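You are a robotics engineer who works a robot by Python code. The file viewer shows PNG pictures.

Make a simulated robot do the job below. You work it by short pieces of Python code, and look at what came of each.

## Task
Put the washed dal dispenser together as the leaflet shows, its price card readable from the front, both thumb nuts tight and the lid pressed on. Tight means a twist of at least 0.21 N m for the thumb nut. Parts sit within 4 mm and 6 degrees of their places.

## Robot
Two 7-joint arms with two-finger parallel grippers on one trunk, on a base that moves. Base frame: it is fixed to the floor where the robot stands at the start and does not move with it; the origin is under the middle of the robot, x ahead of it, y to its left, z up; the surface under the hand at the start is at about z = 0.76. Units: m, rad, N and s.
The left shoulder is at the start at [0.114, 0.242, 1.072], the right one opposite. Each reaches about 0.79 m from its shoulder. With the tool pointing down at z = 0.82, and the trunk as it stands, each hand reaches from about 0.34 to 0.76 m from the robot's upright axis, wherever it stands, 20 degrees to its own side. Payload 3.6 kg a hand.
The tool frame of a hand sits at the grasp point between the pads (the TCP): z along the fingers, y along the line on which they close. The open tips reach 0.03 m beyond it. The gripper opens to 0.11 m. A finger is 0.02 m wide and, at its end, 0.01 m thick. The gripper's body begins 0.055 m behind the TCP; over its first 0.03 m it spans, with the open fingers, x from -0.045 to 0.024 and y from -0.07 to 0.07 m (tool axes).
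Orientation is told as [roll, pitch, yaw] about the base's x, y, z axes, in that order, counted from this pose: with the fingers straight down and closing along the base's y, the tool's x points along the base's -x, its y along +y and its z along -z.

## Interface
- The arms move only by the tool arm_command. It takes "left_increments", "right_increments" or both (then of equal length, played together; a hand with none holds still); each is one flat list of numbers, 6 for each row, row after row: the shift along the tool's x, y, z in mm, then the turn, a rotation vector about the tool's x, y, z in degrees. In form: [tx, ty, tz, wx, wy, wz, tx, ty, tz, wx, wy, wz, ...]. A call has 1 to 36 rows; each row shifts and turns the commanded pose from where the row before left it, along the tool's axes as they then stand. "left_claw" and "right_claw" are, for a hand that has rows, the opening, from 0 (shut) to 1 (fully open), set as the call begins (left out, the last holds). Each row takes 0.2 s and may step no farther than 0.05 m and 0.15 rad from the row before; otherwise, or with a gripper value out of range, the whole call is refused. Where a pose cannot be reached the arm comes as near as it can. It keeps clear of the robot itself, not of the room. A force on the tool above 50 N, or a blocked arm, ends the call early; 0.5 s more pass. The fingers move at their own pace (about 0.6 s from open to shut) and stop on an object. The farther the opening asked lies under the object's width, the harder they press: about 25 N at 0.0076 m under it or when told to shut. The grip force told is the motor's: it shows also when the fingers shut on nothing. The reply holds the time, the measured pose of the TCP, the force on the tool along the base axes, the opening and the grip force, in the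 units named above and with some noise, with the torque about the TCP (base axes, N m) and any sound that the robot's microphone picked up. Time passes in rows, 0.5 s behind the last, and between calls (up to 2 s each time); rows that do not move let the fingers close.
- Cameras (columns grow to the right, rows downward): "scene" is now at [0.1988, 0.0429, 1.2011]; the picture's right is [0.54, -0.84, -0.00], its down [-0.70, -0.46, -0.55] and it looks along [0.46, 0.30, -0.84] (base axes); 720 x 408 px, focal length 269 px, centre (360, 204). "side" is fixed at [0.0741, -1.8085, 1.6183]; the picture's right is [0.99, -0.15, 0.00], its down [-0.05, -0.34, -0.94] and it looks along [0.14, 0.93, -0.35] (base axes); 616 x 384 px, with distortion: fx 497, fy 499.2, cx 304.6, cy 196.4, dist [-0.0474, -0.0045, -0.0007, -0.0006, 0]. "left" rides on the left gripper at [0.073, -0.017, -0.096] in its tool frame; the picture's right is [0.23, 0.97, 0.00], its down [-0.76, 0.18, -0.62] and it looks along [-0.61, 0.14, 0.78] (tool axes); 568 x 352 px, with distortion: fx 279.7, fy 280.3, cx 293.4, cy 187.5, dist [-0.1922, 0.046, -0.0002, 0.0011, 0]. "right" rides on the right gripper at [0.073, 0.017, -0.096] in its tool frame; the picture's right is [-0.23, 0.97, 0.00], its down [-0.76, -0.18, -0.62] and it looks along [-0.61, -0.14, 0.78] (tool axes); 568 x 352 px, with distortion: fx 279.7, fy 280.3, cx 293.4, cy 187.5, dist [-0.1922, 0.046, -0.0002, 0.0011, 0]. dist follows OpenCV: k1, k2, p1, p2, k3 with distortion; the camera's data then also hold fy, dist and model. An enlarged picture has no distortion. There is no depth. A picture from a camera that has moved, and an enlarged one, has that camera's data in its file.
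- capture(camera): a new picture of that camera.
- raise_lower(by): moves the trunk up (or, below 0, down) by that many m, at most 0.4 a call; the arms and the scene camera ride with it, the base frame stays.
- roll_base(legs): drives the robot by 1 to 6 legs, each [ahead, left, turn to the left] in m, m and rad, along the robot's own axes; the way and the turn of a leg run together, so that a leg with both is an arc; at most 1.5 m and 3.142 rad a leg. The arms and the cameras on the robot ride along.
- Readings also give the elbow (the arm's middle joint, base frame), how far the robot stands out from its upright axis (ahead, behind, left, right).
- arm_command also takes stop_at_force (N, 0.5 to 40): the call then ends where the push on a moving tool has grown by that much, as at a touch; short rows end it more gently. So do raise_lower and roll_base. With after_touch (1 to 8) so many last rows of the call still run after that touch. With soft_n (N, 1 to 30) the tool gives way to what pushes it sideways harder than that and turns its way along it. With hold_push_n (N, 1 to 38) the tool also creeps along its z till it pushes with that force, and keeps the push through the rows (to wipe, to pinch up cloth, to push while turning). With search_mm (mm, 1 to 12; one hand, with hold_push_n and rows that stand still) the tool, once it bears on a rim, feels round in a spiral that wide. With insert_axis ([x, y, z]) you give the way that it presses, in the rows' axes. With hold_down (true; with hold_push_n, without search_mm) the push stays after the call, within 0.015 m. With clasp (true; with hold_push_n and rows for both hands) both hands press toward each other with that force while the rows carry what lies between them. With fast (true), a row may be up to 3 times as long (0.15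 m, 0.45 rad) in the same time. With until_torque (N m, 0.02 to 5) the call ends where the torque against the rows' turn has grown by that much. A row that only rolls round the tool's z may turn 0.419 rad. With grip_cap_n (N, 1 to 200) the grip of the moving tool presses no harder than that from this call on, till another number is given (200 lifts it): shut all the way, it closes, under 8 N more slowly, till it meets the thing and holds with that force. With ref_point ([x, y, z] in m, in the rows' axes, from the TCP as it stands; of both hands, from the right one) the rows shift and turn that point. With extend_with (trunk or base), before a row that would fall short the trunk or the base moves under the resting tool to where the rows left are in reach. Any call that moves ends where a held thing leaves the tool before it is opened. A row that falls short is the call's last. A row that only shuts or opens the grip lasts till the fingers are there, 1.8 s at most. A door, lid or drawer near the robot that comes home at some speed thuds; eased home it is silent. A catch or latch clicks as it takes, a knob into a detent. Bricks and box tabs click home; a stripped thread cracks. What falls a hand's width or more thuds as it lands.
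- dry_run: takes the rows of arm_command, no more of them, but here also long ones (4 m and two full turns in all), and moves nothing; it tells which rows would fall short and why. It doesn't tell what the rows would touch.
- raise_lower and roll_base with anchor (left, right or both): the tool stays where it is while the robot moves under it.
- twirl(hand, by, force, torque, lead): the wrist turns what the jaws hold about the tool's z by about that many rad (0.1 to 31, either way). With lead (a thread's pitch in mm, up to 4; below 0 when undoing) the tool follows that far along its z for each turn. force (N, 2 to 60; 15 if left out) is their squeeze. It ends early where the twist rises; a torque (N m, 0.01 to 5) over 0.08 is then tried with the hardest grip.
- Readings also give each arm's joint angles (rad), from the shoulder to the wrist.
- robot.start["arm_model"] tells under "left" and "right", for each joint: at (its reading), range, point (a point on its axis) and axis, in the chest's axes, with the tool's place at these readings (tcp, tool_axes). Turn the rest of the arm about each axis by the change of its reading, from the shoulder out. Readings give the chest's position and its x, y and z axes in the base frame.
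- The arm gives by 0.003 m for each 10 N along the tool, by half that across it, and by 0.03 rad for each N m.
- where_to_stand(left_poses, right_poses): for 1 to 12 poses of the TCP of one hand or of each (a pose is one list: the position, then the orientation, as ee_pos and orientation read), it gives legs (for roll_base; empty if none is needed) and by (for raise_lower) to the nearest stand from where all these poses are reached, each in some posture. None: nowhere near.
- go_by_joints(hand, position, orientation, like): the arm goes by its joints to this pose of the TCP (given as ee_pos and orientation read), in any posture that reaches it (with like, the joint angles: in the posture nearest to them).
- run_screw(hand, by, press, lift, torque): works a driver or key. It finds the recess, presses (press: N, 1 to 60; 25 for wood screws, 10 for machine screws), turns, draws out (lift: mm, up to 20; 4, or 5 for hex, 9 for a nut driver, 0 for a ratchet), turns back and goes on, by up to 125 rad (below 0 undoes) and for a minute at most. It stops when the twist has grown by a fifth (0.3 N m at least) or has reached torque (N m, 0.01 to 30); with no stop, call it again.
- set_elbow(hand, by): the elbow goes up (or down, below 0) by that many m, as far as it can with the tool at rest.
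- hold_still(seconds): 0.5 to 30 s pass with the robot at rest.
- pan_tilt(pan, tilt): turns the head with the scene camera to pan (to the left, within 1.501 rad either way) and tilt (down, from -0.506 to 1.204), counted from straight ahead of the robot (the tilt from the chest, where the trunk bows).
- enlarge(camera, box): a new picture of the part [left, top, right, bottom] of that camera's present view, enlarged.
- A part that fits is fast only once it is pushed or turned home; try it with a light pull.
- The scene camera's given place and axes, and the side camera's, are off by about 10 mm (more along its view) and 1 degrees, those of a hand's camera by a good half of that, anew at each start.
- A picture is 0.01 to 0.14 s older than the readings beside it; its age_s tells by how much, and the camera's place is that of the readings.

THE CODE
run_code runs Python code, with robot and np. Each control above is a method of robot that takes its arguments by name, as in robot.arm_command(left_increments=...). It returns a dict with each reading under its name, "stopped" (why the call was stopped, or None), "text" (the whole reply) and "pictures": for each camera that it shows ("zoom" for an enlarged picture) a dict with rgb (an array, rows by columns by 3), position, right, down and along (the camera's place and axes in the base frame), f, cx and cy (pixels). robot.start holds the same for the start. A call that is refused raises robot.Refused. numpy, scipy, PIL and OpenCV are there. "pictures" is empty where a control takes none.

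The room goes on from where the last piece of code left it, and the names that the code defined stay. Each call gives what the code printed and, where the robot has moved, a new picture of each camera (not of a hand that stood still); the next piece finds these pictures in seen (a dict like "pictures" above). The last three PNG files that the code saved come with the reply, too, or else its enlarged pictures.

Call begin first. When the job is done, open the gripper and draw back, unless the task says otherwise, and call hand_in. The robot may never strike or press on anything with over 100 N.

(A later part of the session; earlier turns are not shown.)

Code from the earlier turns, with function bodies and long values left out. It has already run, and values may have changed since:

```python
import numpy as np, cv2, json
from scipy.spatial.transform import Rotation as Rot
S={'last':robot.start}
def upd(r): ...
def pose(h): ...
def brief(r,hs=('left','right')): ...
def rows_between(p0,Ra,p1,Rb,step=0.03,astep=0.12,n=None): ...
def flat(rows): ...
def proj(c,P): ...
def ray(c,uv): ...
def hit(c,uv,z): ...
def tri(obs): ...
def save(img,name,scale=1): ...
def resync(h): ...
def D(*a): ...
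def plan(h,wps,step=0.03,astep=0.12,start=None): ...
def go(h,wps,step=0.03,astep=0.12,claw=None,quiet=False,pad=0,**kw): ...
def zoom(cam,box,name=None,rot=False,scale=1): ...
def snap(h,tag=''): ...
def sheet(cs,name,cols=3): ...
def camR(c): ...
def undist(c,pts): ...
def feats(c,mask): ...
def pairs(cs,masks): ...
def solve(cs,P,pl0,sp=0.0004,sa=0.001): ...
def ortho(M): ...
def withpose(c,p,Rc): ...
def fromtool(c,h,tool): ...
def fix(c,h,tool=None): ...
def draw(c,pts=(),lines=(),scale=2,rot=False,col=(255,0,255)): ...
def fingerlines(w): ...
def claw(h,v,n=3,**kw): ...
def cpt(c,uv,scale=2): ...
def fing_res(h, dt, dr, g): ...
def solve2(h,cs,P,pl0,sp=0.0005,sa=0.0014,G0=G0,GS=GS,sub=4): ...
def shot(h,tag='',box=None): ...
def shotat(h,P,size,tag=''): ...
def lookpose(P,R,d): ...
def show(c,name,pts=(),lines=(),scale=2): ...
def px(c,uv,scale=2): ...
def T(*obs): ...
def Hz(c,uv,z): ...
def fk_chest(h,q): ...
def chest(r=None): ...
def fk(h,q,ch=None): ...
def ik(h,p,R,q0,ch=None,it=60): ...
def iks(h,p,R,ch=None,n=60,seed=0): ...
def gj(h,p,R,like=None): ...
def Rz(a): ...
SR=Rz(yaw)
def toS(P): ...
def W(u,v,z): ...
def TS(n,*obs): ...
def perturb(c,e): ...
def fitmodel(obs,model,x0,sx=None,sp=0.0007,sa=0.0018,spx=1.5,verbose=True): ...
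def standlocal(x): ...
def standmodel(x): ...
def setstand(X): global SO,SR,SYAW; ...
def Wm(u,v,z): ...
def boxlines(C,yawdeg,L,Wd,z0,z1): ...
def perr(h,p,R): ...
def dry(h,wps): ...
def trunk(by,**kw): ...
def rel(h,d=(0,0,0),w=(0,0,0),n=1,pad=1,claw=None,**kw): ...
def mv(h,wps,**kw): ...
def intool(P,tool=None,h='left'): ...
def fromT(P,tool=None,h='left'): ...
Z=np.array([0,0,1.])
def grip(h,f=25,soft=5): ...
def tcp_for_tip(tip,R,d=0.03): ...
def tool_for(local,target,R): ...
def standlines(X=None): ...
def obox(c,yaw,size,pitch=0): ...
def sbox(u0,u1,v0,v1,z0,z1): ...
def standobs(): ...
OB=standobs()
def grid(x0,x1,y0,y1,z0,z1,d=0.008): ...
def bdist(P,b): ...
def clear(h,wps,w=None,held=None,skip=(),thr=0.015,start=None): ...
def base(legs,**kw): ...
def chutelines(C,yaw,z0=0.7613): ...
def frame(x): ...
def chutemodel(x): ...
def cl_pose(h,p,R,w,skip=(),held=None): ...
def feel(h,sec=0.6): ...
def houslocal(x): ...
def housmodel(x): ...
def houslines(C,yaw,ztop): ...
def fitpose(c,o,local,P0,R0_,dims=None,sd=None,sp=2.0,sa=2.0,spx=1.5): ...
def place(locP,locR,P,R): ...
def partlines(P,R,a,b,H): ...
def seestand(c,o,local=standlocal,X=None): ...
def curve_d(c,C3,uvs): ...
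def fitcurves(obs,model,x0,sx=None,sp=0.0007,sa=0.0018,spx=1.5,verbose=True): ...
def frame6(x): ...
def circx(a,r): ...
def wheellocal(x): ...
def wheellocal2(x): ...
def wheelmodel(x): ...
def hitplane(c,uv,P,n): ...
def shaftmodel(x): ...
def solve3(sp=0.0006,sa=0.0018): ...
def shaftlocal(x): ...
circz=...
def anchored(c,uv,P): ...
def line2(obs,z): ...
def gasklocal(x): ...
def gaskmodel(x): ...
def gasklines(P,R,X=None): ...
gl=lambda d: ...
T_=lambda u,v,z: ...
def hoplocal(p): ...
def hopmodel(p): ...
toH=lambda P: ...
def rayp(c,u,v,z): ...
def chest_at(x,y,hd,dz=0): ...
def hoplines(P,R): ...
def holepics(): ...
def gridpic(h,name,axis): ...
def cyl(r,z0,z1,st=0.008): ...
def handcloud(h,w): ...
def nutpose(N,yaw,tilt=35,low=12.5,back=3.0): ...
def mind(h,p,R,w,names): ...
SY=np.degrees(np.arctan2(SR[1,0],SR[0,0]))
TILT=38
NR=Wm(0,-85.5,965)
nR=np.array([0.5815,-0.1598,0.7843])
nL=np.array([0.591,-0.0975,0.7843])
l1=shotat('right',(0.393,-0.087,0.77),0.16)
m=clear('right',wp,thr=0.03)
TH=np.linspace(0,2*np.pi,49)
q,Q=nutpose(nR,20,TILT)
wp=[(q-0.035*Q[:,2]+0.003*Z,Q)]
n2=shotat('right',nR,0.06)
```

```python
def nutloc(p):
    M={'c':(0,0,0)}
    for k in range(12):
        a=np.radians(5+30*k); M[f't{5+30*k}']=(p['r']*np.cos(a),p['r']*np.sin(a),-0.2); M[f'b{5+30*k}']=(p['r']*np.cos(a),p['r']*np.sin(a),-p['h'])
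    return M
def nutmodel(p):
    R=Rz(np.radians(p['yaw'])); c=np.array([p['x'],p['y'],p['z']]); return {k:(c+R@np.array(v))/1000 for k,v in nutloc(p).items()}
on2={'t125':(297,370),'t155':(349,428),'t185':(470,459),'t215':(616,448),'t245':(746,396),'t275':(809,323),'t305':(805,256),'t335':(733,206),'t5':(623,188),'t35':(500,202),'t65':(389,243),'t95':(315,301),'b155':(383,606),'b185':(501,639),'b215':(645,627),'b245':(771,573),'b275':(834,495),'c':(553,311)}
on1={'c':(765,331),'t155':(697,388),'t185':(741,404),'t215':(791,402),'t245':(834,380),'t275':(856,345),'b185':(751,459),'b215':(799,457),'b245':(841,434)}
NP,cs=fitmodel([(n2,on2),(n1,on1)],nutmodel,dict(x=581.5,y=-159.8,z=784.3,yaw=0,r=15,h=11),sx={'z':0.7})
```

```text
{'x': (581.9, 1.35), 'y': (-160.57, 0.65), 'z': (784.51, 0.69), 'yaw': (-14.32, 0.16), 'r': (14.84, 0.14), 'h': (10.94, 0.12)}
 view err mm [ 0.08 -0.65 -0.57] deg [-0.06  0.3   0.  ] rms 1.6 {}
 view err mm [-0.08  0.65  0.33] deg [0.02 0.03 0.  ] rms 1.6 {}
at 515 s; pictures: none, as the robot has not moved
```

```python
nR=np.array([NP['x'],NP['y'],NP['z']])/1000; ny=NP['yaw']+20
q,Q=nutpose(nR,ny,TILT)
wp=[(q+0.025*Z,Q)]
print(dry('right',wp+[(q,Q)])); clear('right',wp+[(q,Q)],w=0.046,thr=0.02)
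r=mv('right',wp,stop_at_force=4)
r=mv('right',[(q+0.003*Z,Q)],stop_at_force=3)
def nutlines(N,R=np.eye(3)):
    f=lambda z,r:[N+R@np.array([r*np.cos(a),r*np.sin(a),z]) for a in np.radians(np.arange(15,376,30))]
    return [f(0,0.01484),f(-0.011,0.01484),f(0,0.004)]
n3=shotat('right',nR,0.07); show(n3,'a.png',lines=nutlines(nR,Rz(np.radians(ny))))
zoom('side',[340,215,400,260],'c.png',scale=2)
```

```text
every row is in reach
True
close: {'fing-nutR': (7, 1, 1.0), 'fing-nutL': (12, 1, 1.0), 'fing-post': (16, 1, 1.0), 'fing-table': (11, 1, 1.0), 'fing-board': (4, 1, 1.0)}
right pos [ 0.5677 -0.1598  0.825 ] ori [  0.  -38.2   5.6] F [0.2, 0.4, -0.6] T [0.0, -0.01, 0.01] w 0.046 g 0.0
   right joints allow a turn about the tool's z of: [2.443, -5.411] | stops so far: 1 t= 516.9
   err [-0.7  2.1 -1.8] [ 0.02 -0.16 -0.12] q [1.183, 0.686, -1.55, 1.838, 0.798, -1.323, 1.67]
right pos [ 0.57   -0.1627  0.8049] ori [  0.1 -38.    5.7] F [0.0, -0.2, -0.3] T [0.02, -0.01, 0.0] w 0.046 g 0.1
   right joints allow a turn about the tool's z of: [2.443, -5.411] | stops so far: 1 t= 518.9
   err [ 1.6 -0.8  0.1] [0.04 0.02 0.09] q [1.147, 0.672, -1.557, 1.787, 0.74, -1.269, 1.656]
at 519 s; pictures: scene, right, side, a.png, c.png
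```

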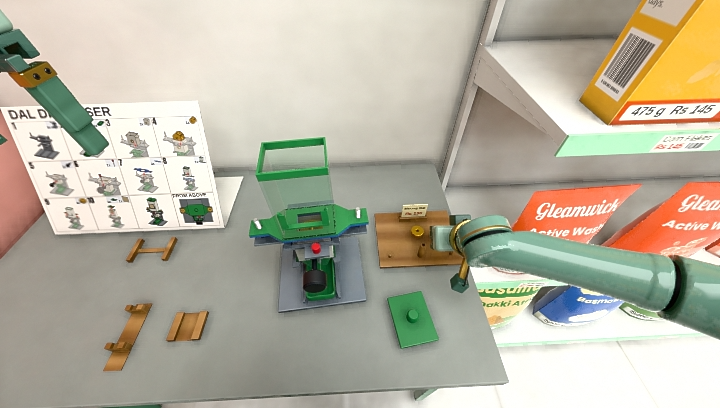

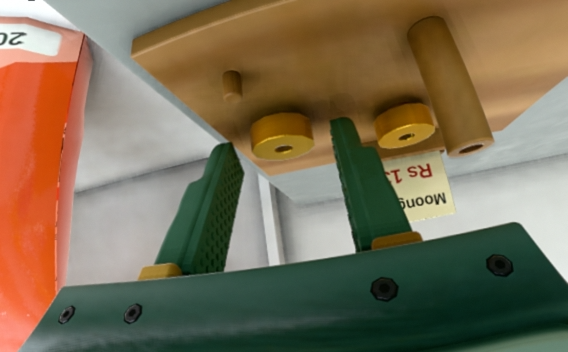

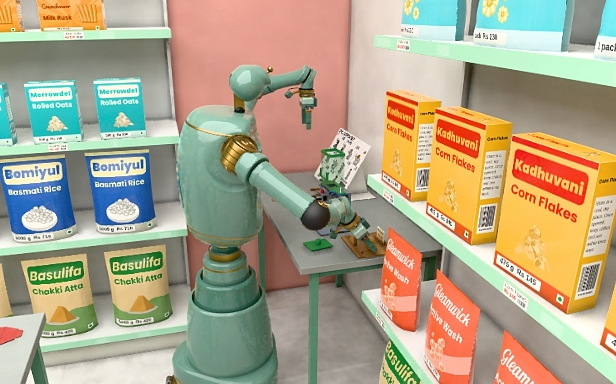

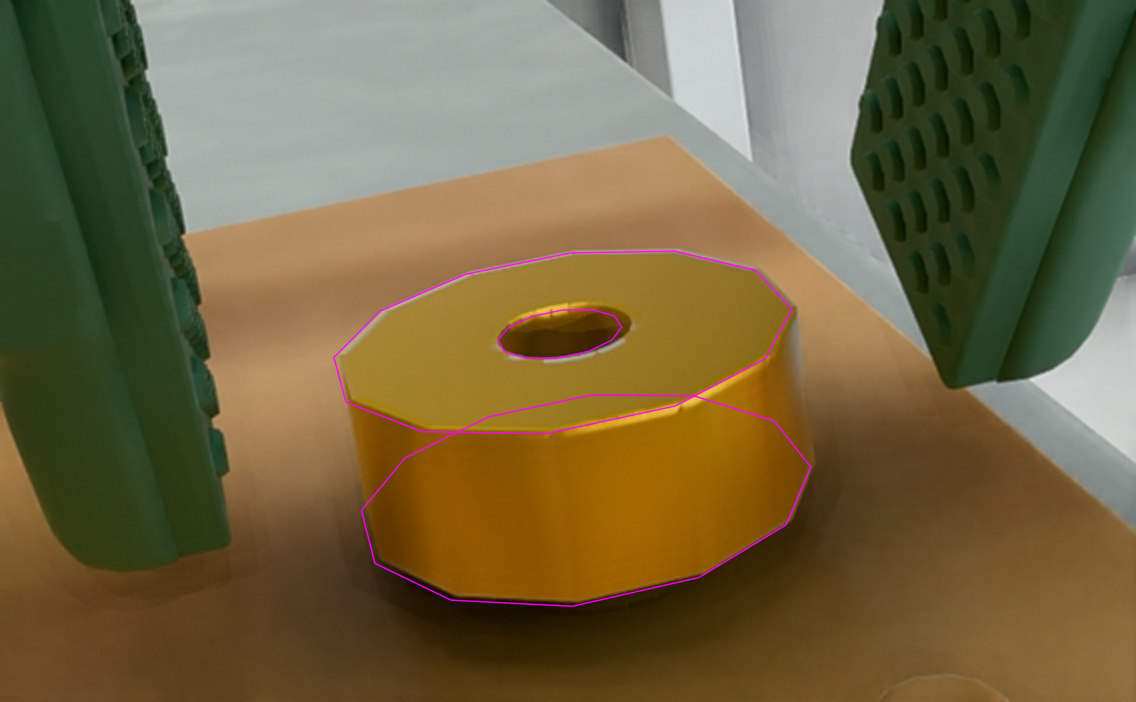

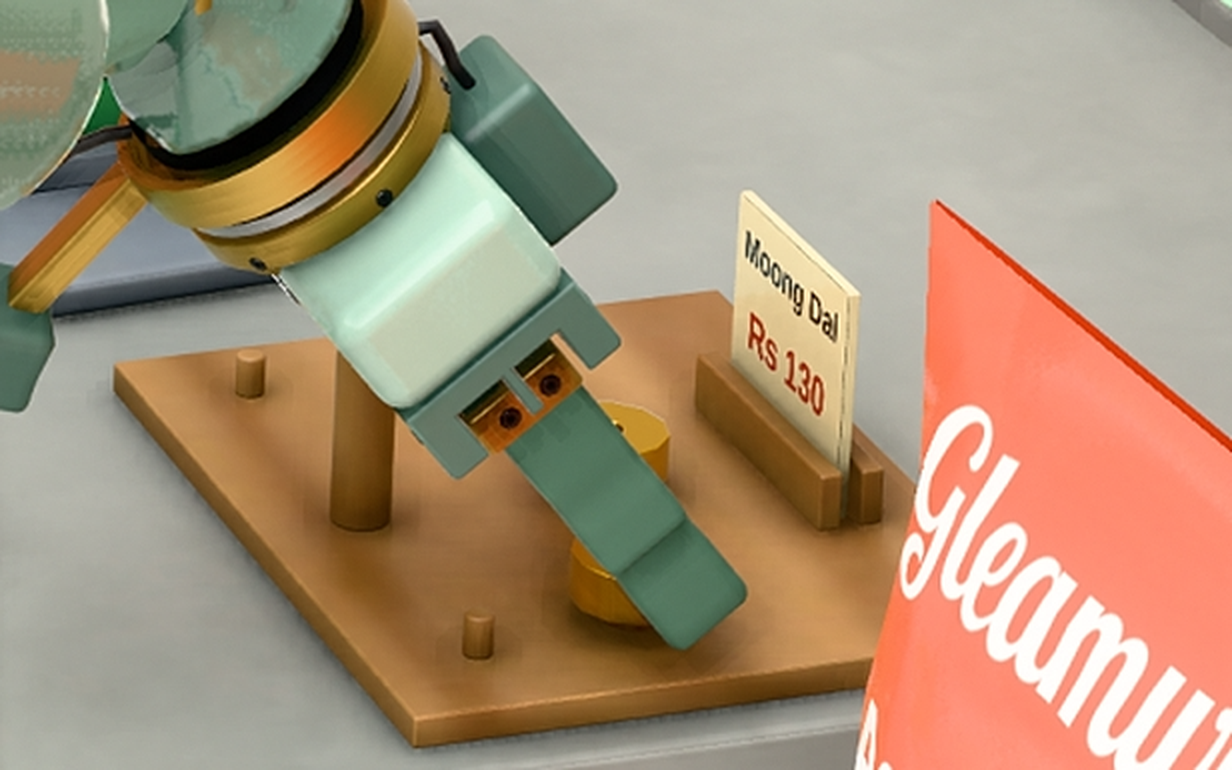

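```python
p,R=pose('right'); d=(q-p)*1000; print(d)
r=rel('right',d+0.3*Z,n=2,pad=2,stop_at_force=3); brief(r,('right',))
r=grip('right',25,5); brief(r,('right',))
pgr,Rgr=pose('right')
r=rel('right',25*Z,n=4,pad=2,stop_at_force=6); brief(r,('right',)); print(feel('right'))
p,R=pose('right'); N=nR+p-pgr
n4=shotat('right',N-0.005*Z,0.06); show(n4,'a.png',lines=nutlines(N,Rz(np.radians(ny))))
zoom('side',[340,215,400,260],'c.png',scale=2)
```

```text
[-1.6185  0.7897 -3.0934]
right pos [ 0.5682 -0.1619  0.8018] ori [  0.  -37.6   6. ] F [0.3, 0.2, -0.3] T [0.0, -0.02, 0.02] w 0.046 g 0.1
   right joints allow a turn about the tool's z of: [2.443, -5.411] | stops so far: 1 t= 520.0
grip 0.0288 -> 0.0272 25.4 [-1.2, -0.2, 0.6] [-0.04, 0.01, -0.03]
right pos [ 0.568  -0.1607  0.8018] ori [  0.  -37.6   5.9] F [-1.2, -0.2, 0.6] T [-0.04, 0.01, -0.03] w 0.0272 g 25.4
   right joints allow a turn about the tool's z of: [2.443, -5.411] | stops so far: 1 t= 523.9
right pos [ 0.5696 -0.1629  0.8262] ori [  0.  -37.6   6. ] F [-0.2, 0.7, -0.1] T [-0.01, 0.02, 0.0] w 0.0272 g 25.2
   right joints allow a turn about the tool's z of: [2.443, -5.411] | stops so far: 1 t= 525.8
[ 0.04 -0.12 -0.54]
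at 526 s; pictures: scene, right, side, a.png, c.png
```

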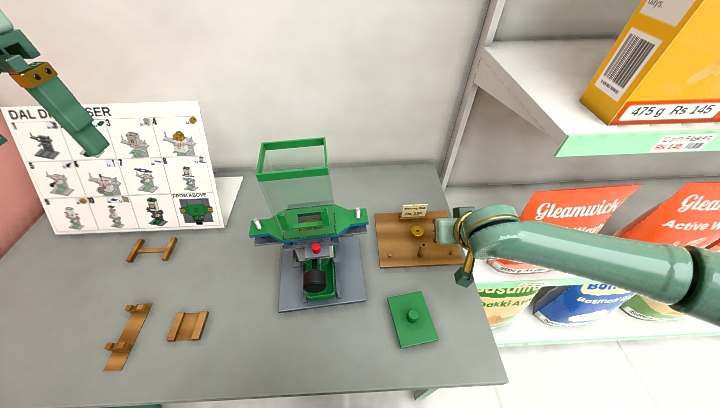

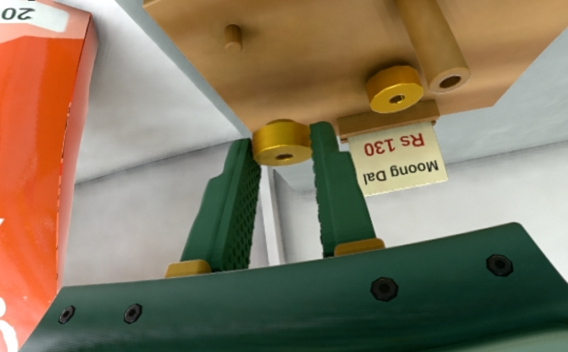

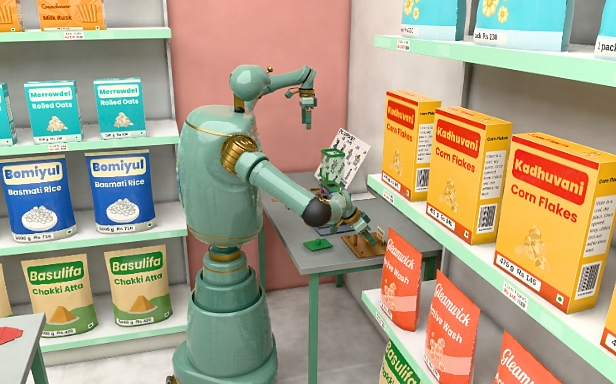

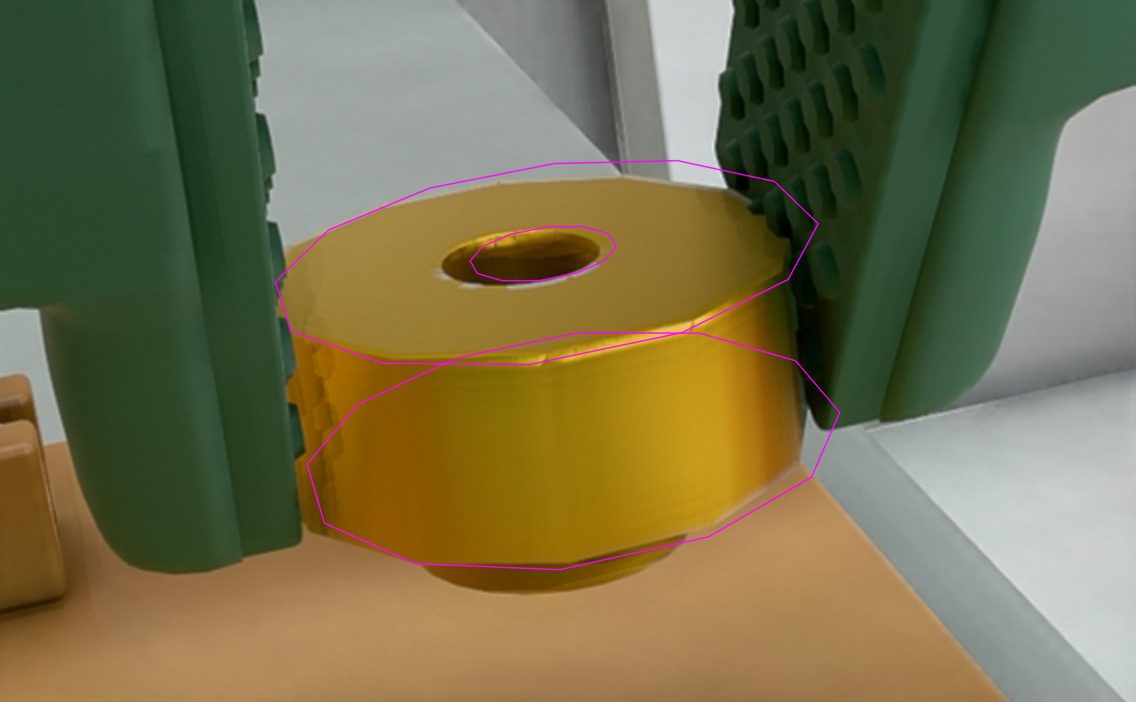

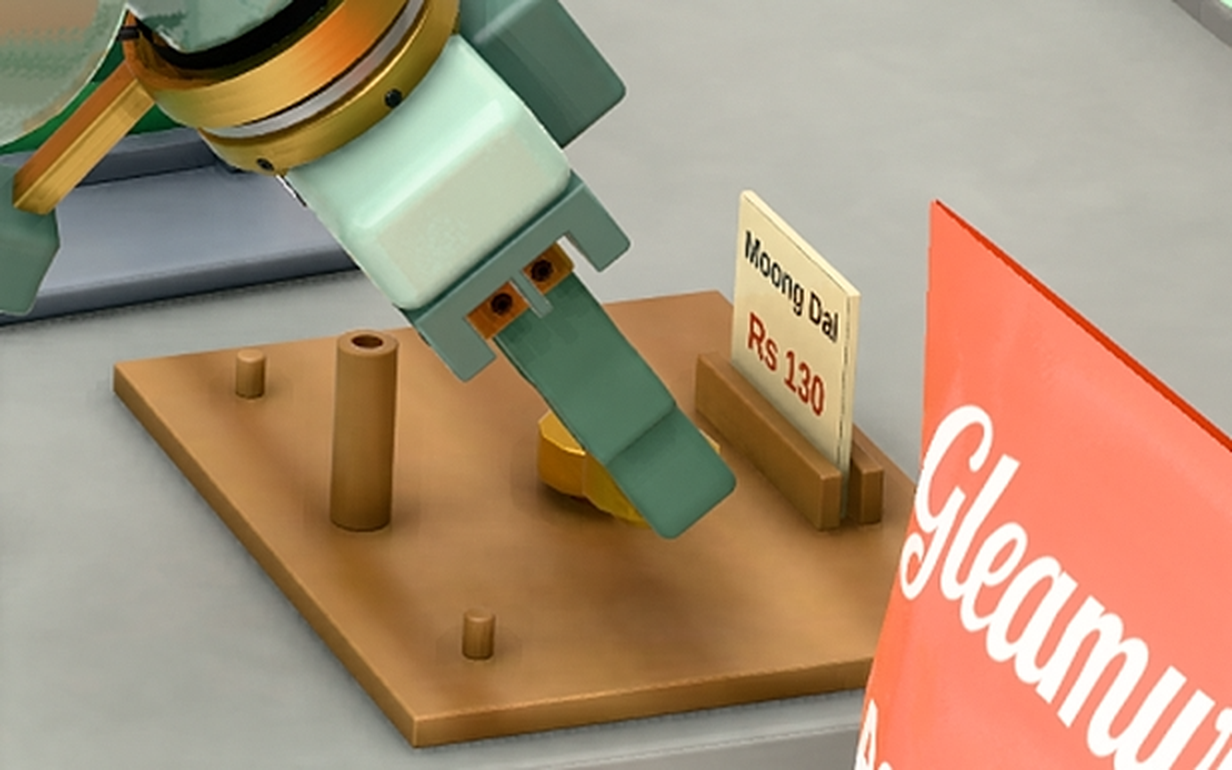

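```python
def nl(d):
    M={'c':(0,0,0)}
    for a in range(15,360,30):
        M[f't{a}']=(14.84*np.cos(np.radians(a)),14.84*np.sin(np.radians(a)),-0.2); M[f'b{a}']=(14.84*np.cos(np.radians(a)),14.84*np.sin(np.radians(a)),-10.94)
    return M
on4={'c':(521,258),'t195':(543,365),'t225':(690,328),'t345':(622,176),'t15':(500,183),'t45':(378,208),'b165':(418,562),'b195':(567,565),'b225':(712,526),'b255':(801,463),'b135':(312,530)}
Pn,Rn,_=fitpose(n4,on4,nl,N,Rz(np.radians(ny)),sp=1.5,sa=5)
tp,tR=n4['tool']; nP=tR.T@(Pn-tp); nRt=tR.T@Rn
print(nP*1000,np.degrees(Rot.from_matrix(Rn).as_euler('xyz')),nRt[:,2])
show(n4,'a.png',lines=nutlines(Pn,Rn)+[[Pn+Rn@np.array([0.0095*np.cos(t),0.0095*np.sin(t),-0.016]) for t in TH]])
```

```text
shift mm [ 1.02  1.24 -0.48] turn deg [  1.16   1.45 -21.94] rms px 2.21 {}
[-1.0396 -0.1721 23.2247] [  1.015    1.5444 -16.2491] [-0.6241 -0.0266 -0.7809]
at 526 s; pictures: a.png
```

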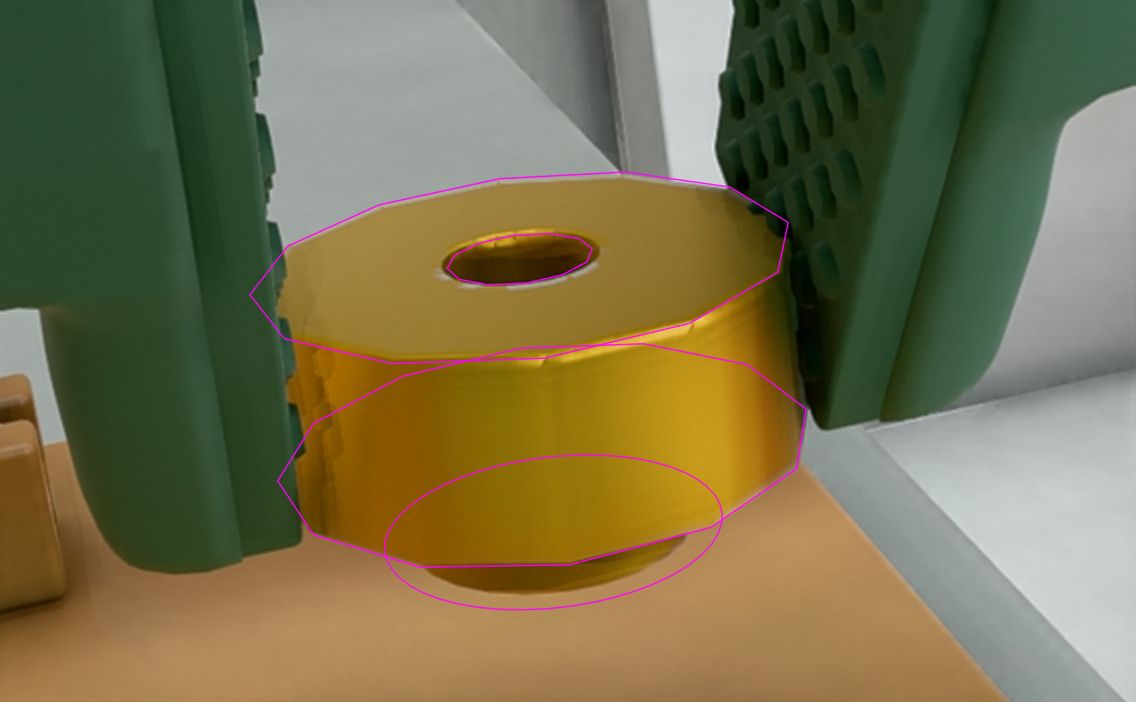

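```python
OB.pop('nutR',None)
def nutcloud(nP,ax):
    e1=np.cross(ax,[0,1,0]); e1/=np.linalg.norm(e1); e2=np.cross(ax,e1)
    return np.array([nP+ax*z+r*(np.cos(t)*e1+np.sin(t)*e2) for z,r in((0,.015),(-.011,.015),(-.016,.0085),(-.016,0)) for t in TH[::4]])
def TN(N,yaw,tilt=None,nP_=None):
    R=D(0,-(tilt or TILT),yaw); return (np.array(N)-R@(nP if nP_ is None else nP_),R)
heldn=nutcloud(nP,nRt[:,2]); TILT=38.3
wp=[TN((0.57,-0.15,0.90),10),TN((0.52,-0.07,1.0),60),TN(Wm(0,-100,1005),SY+110),TN(Wm(0,-85.5,995),SY+120)]
print(dry('right',wp)); m=clear('right',wp,held=heldn,thr=0.03)
if m>0.012:
    r=mv('right',wp,step=0.03,fine=0)
    r=mv('right',[TN(Wm(0,-85.5,982),SY+120)],stop_at_force=3)
    r=upd(robot.pan_tilt(pan=0.0,tilt=0.75))
    print(toS(fromT(nP,h='right'))*1000)
def studlines(v):
    return [circz(Wm(0,v,960.3),0.003),circz(Wm(0,v,958),0.004),circz(Wm(0,v,940.5),0.004),[Wm(0,v,940),Wm(0,v,990)]]
c=shotat('right',Wm(0,-85.5,962),0.08); p,R=pose('right'); show(c,'a.png',lines=studlines(-85.5)+nutlines(fromT(nP,h='right'),R@nRt)); n5=c
```

```text
every row is in reach
True
close: {'fing-board': (28, 0, 0.0), 'fing-post': (30, 0, 0.0), 'fing-nutL': (26, 0, 0.0), 'held-board': (24, 0, 0.0), 'body-shelf': (13, 2, 0.36), 'held-studR': (18, 3, 1.0), 'fing-studR': (22, 3, 1.0), 'fing-hopper': (18, 3, 1.0), 'held-hopper': (26, 3, 1.0)}
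right pos [0.509  0.0236 1.0132] ori [ -0.2 -38.2 132.3] F [-0.4, -0.2, 0.0] T [-0.02, 0.02, 0.0] w 0.0272 g 25.0
   right joints allow a turn about the tool's z of: [4.014, -2.967] | stops so far: 1 t= 531.6
   err [-1.7  1.2  0.6] [ 0.06 -0.19 -0.23] q [1.548, 0.22, -1.33, 1.264, 2.566, -1.84, -0.705]
right pos [0.5105 0.0217 0.9997] ori [ -0.2 -38.2 132.8] F [0.3, 0.2, -0.7] T [0.0, 0.04, 0.01] w 0.0272 g 24.6
   right joints allow a turn about the tool's z of: [4.014, -2.967] | stops so far: 1 t= 532.6
   err [-0.2 -0.7  0.1] [ 0.06 -0.19  0.28] q [1.524, 0.218, -1.33, 1.248, 2.546, -1.84, -0.733]
[ -0.3208 -86.2295 982.2966]
at 534 s; pictures: scene, right, side, a.png
```

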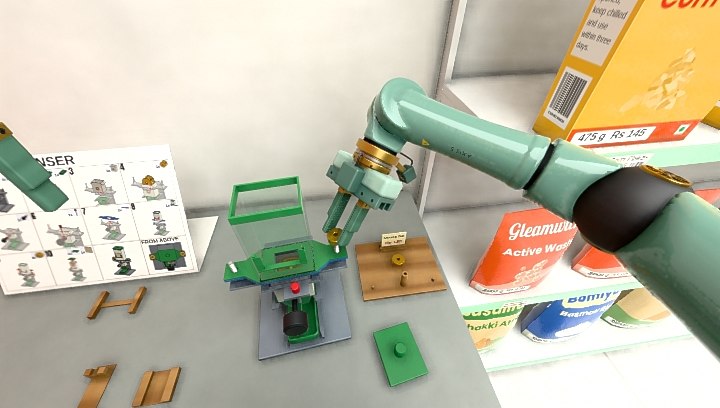

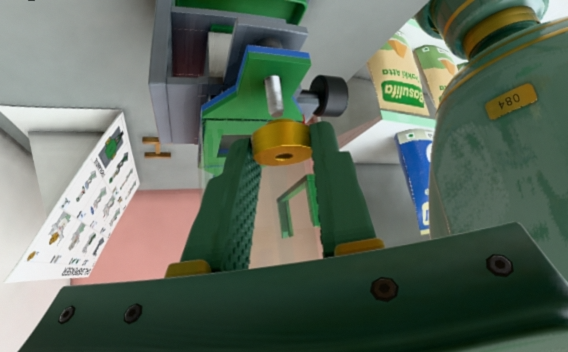

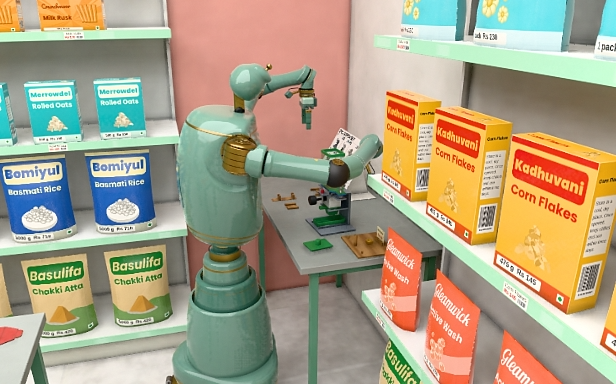

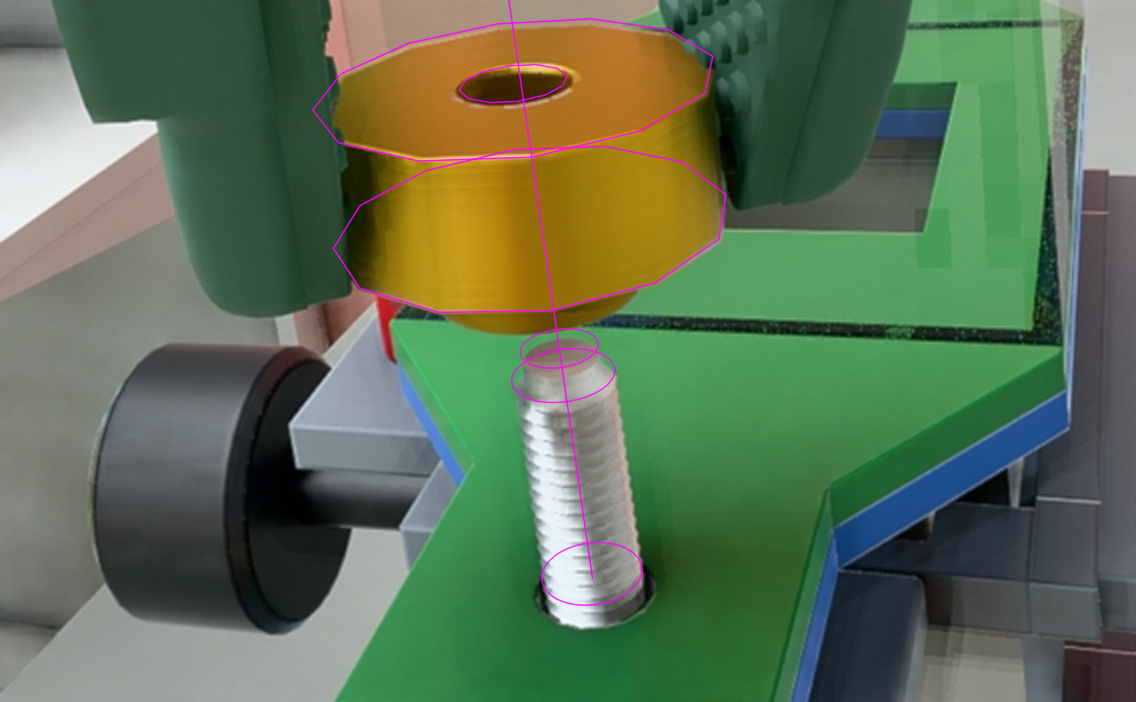

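```python
def armdist(h,q=None,names=('shelf',),ch=None):
    P,Q,pts,axs=fk(h,S['last'][h+'_joint angles'] if q is None else q,ch)
    seg=np.vstack([np.linspace(pts[1],pts[3],15),np.linspace(pts[3],pts[5],15),np.linspace(pts[5],P,8)])
    return {o:round(float(bdist(seg,OB[o]))*1000) for o in names}
print(S['last']['right_elbow'],armdist('right'))
z1=zoom('scene',[305,215,365,275],'b.png',scale=2)
```

```text
[0.4075, -0.286, 1.1219] {'shelf': 70}
at 534 s; pictures: b.png
```

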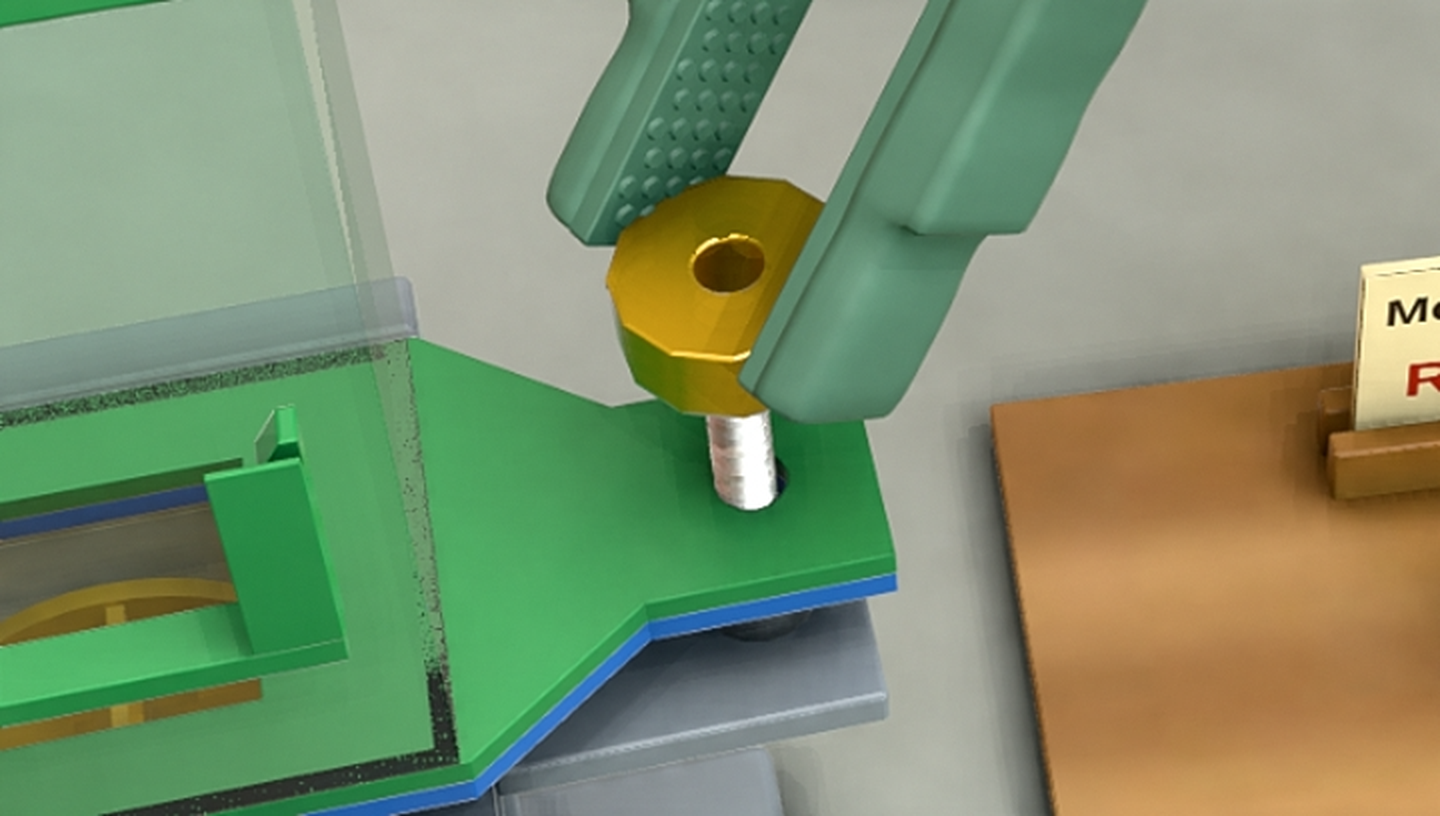

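```python
f0=feel('right'); print(f0)
r=rel('right',0.5*np.array([0.74,0.67,0])-3*Z,n=2,pad=1,stop_at_force=2.5); 
r=rel('right',-9*Z,n=9,pad=1,stop_at_force=2.5); brief(r,('right',)); print(toS(fromT(nP,h='right'))*1000); print(feel('right'))
c=shotat('right',Wm(0,-85.5,962),0.08); p,R=pose('right'); show(c,'a.png',lines=studlines(-85.5)+nutlines(fromT(nP,h='right'),R@nRt)); n5=c
z1=zoom('scene',[305,215,365,275],'b.png',scale=2)
```

```text
[ 0.1   0.11 -0.79]
right pos [0.5114 0.0221 0.9927] ori [ -0.2 -38.1 132.7] F [0.3, -0.2, -0.2] T [-0.01, -0.04, -0.01] w 0.0272 g 24.8
STOPPED: stopped in row 6 (right hand): the force on the tool changed by as much as was asked; the commanded pose now lies on the row's line, as far along as the tool got
   right joints allow a turn about the tool's z of: [4.014, -2.967] | stops so far: 1 | stopped in row 6 (right hand): the force on the tool changed by as much as was asked; the commanded pose now lies on the row's line, as far along as the tool got t= 536.8
[  0.6632 -85.9762 975.0661]
[-0.2  -0.58 -0.52]
at 537 s; pictures: scene, right, side, a.png, b.png
```

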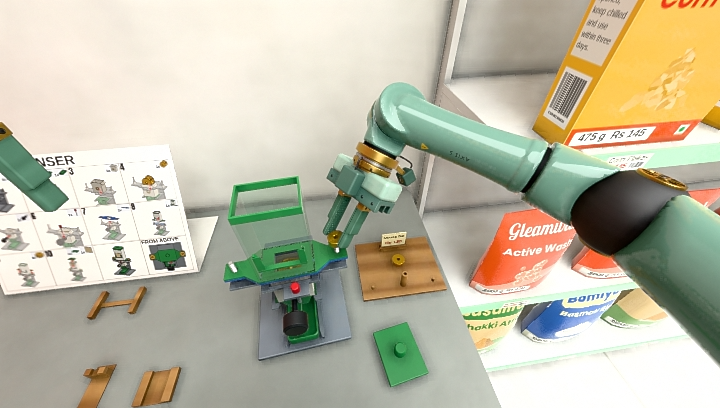

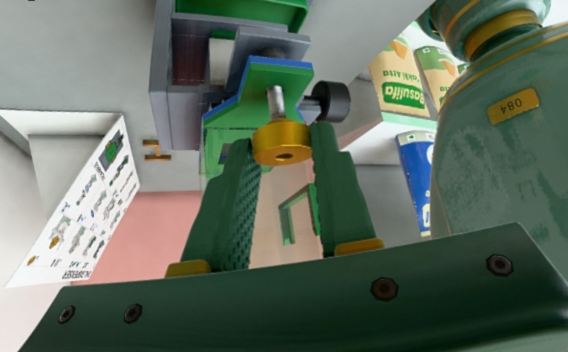

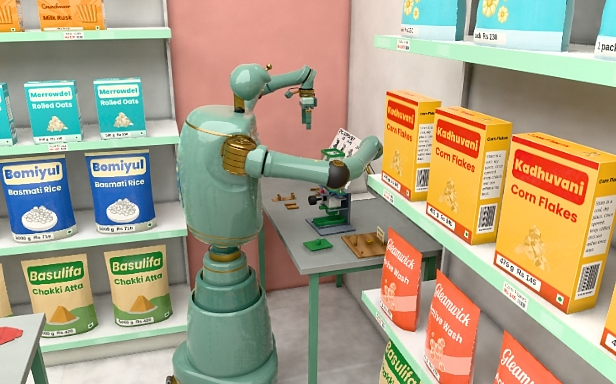

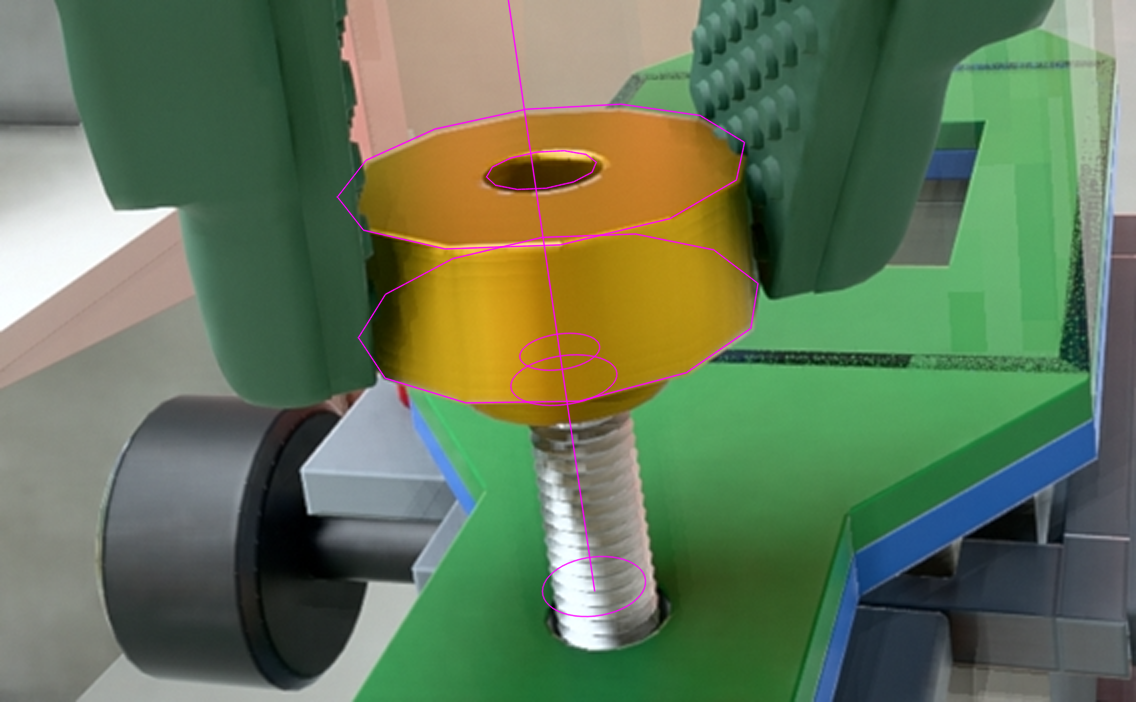

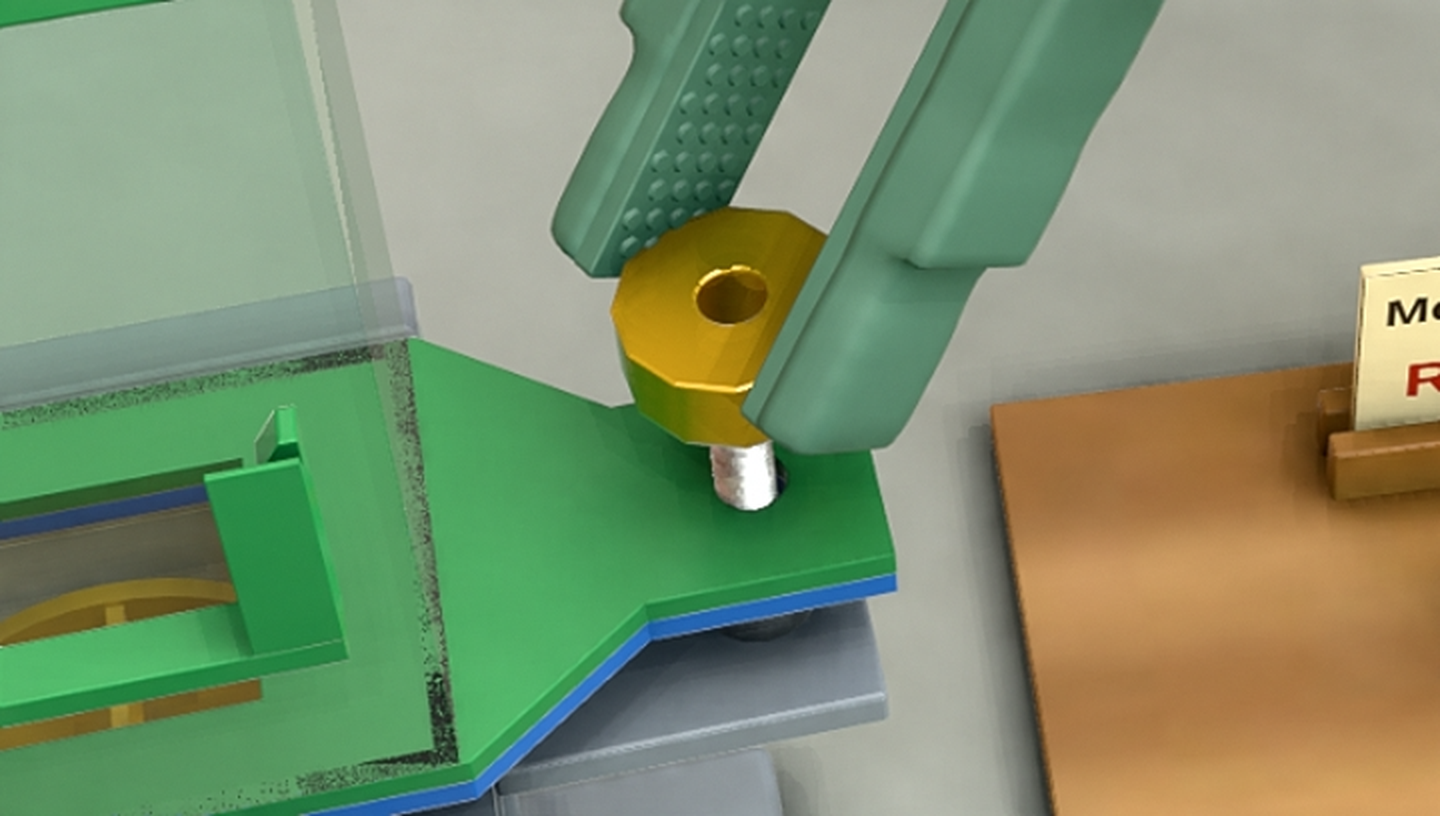

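```python
def turnrows(h,deg,dz=0.,n=None,pad=1):
    """turn about the vertical (deg, + is anticlockwise from above), sinking by dz mm"""
    p,R=pose(h); up=R.T@Z; n=n or int(np.ceil(abs(deg)/5))
    return [list(up*(-dz/n))+list(up*deg/n)]*n+[[0]*6]*pad
def turn(h,deg,dz=0.,ref=None,n=None,pad=2,claw=None,**kw):
    a={h+'_increments':flat(turnrows(h,deg,dz,n,pad))}
    if claw is not None: a[h+'_claw']=claw
    return upd(robot.arm_command(**a,ref_point=[float(x) for x in (nP if ref is None else ref)],**kw))
def st(h,r=None):
    r=r or S['last']; p,R=pose(h); N=p+R@nP; F=np.array(r[h+'_force']); Tq=np.array(r[h+'_torque'])+np.cross(p-N,F)
    f=-R[:,0]; 
    print(f"N {np.round(toS(N)*1000,1)} yaw {np.degrees(np.arctan2(f[1],f[0])):.1f} F {np.round(SR.T@F,1)} T {np.round(SR.T@Tq,2)} w {r[h+'_grip_width']} g {r[h+'_grasp_force']} t {r['time_s']}",'STOP '+r['stopped'][:90] if r['stopped'] else '',{k:v for k,v in r.items() if 'sound' in k or 'heard' in k} or '')
r=rel('right',-1.0*Z,n=2,pad=3,stop_at_force=6); st('right')
r=turn('right',-30,0.2,pad=3,stop_at_force=8); st('right'); print(r['text'][-900:])
c=shotat('right',Wm(0,-85.5,962),0.08); p,R=pose('right'); show(c,'a.png',lines=studlines(-85.5)+nutlines(fromT(nP,h='right'),R@nRt)); n5=c
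```

```text
N [  0.2 -84.9 975.3] yaw 132.7 F [1.1 1.6 0.9] T [ 0.04 -0.05  0.02] w 0.0272 g 25.1 t 538.5  
N [  0.7 -85.5 973.9] yaw 102.5 F [ 2.6  2.5 -1.4] T [ 0.02 -0.06 -0.  ] w 0.0274 g 25.2 t 540.5  
ue: [0.01, 0.01, 0.0]
left_grip_width: 0.1099
left_grasp_force: 0.0
left_joint angles: [2.765, 1.234, -2.155, 2.014, 2.854, -2.279, 1.588]
left_elbow: [0.1883, 0.5275, 1.2813]
right_ee_pos: [0.5043, 0.0189, 0.9914]
right_orientation: [-0.002, -0.671, 1.789]
right_force: [2.0, 3.0, -1.4]
right_mean force: [1.61, 2.61, -1.25]
right_torque: [0.06, -0.09, -0.04]
right_grip_width: 0.0274
right_grasp_force: 25.2
right_joint angles: [1.464, 0.417, -1.337, 1.632, 2.143, -1.382, -0.298]
right_elbow: [0.3889, -0.349, 1.1095]
right joints allow a turn about the tool's z of: [3.84, -2.967]
trunk travel left (down, up): [-0.294, 0.469]
robot x, y, heading: [0.0264, -0.0006, -0.014]
stands out: [0.557, 0.305, 0.602, 0.41]
chest position: [0.0853, -0.0003, 1.1807]
chest axes: [[0.9881, -0.0136, -0.1535], [0.0137, 0.9999, -0.0005], [0.1535, -0.0016, 0.9882]]
head pan, tilt: [0.002, 0.75]
stops so far: 1
at 541 s; pictures: scene, right, side, a.png
```

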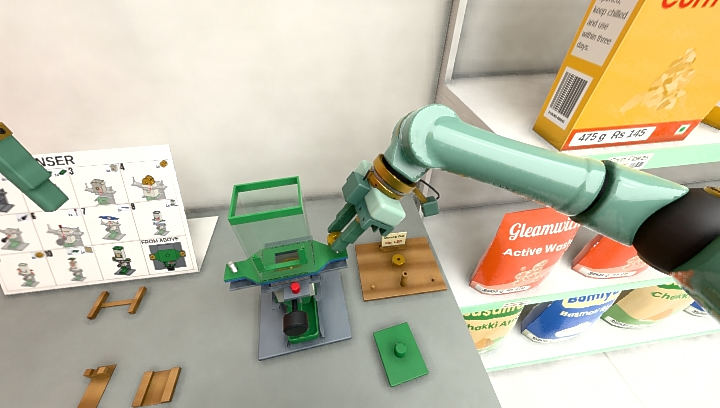

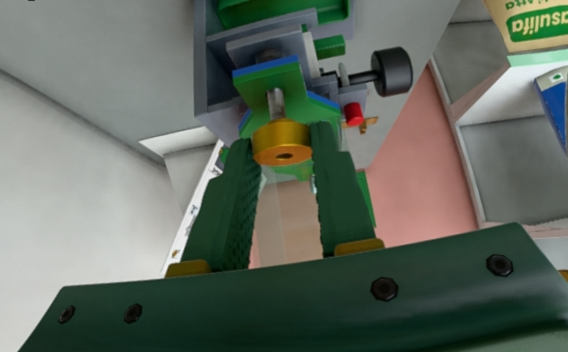

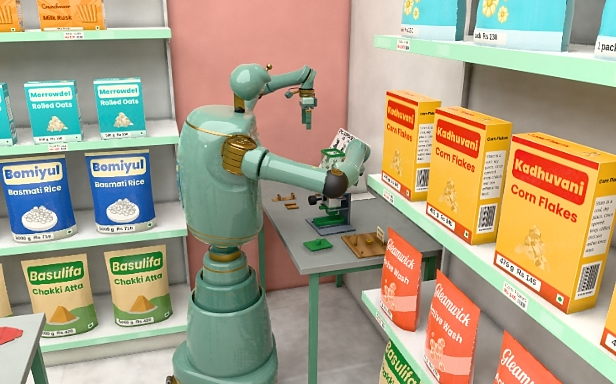

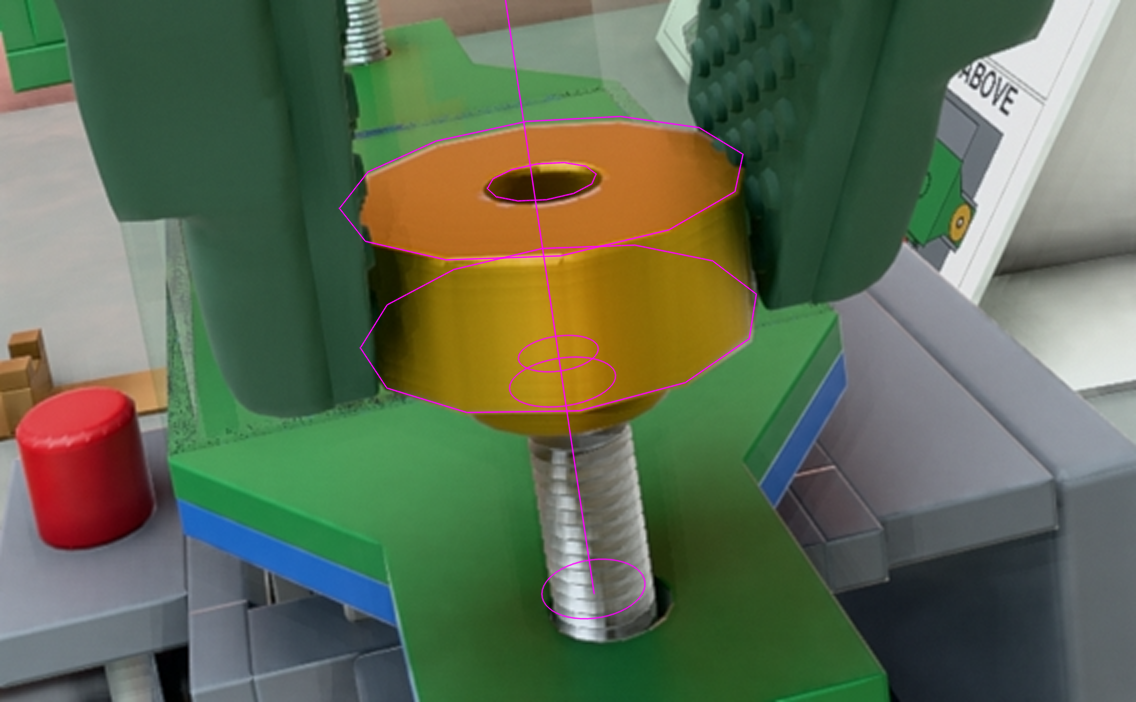

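```python
def ease(h,fz=0.5,k=0.15,pad=3):
    F=np.array(S['last'].get(h+'_mean force',S['last'][h+'_force'])); d=k*(F-[0,0,fz]); d[2]*=1.5
    r=rel(h,d,n=1,pad=pad,stop_at_force=10); return r,d
for i in range(2):
    r,d=ease('right',fz=1.0); print('ease',d); st('right'); 
    r=turn('right',-28,0.2,pad=3,stop_at_force=8); st('right'); print(r['right_mean force'])
c=shotat('right',Wm(0,-85.5,962),0.08); p,R=pose('right'); show(c,'a.png',lines=studlines(-85.5)+nutlines(fromT(nP,h='right'),R@nRt)); n5=c
```

```text
ease [ 0.2415  0.3915 -0.5062]
N [  0.6 -85.5 976.6] yaw 102.4 F [ 1.  -0.  -0.7] T [-0.01  0.    0.02] w 0.0274 g 25.1 t 541.5  
N [  2.  -83.5 972.9] yaw 74.5 F [ 0.2  0.5 -0.1] T [-0.01 -0.02  0.02] w 0.0274 g 25.4 t 543.5  
[0.26, 0.25, -0.88]
ease [ 0.039   0.0375 -0.423 ]
N [  1.8 -83.3 972.8] yaw 74.8 F [-0.3 -0.8 -0.8] T [ 0.01  0.02 -0.02] w 0.0274 g 24.9 t 544.5  
N [  0.2 -85.3 973.8] yaw 46.5 F [ 1.2 -1.2  0.2] T [-0.03  0.    0.  ] w 0.0274 g 25.6 t 546.5  
[0.72, -0.57, -0.61]
at 547 s; pictures: scene, right, side, a.png
```

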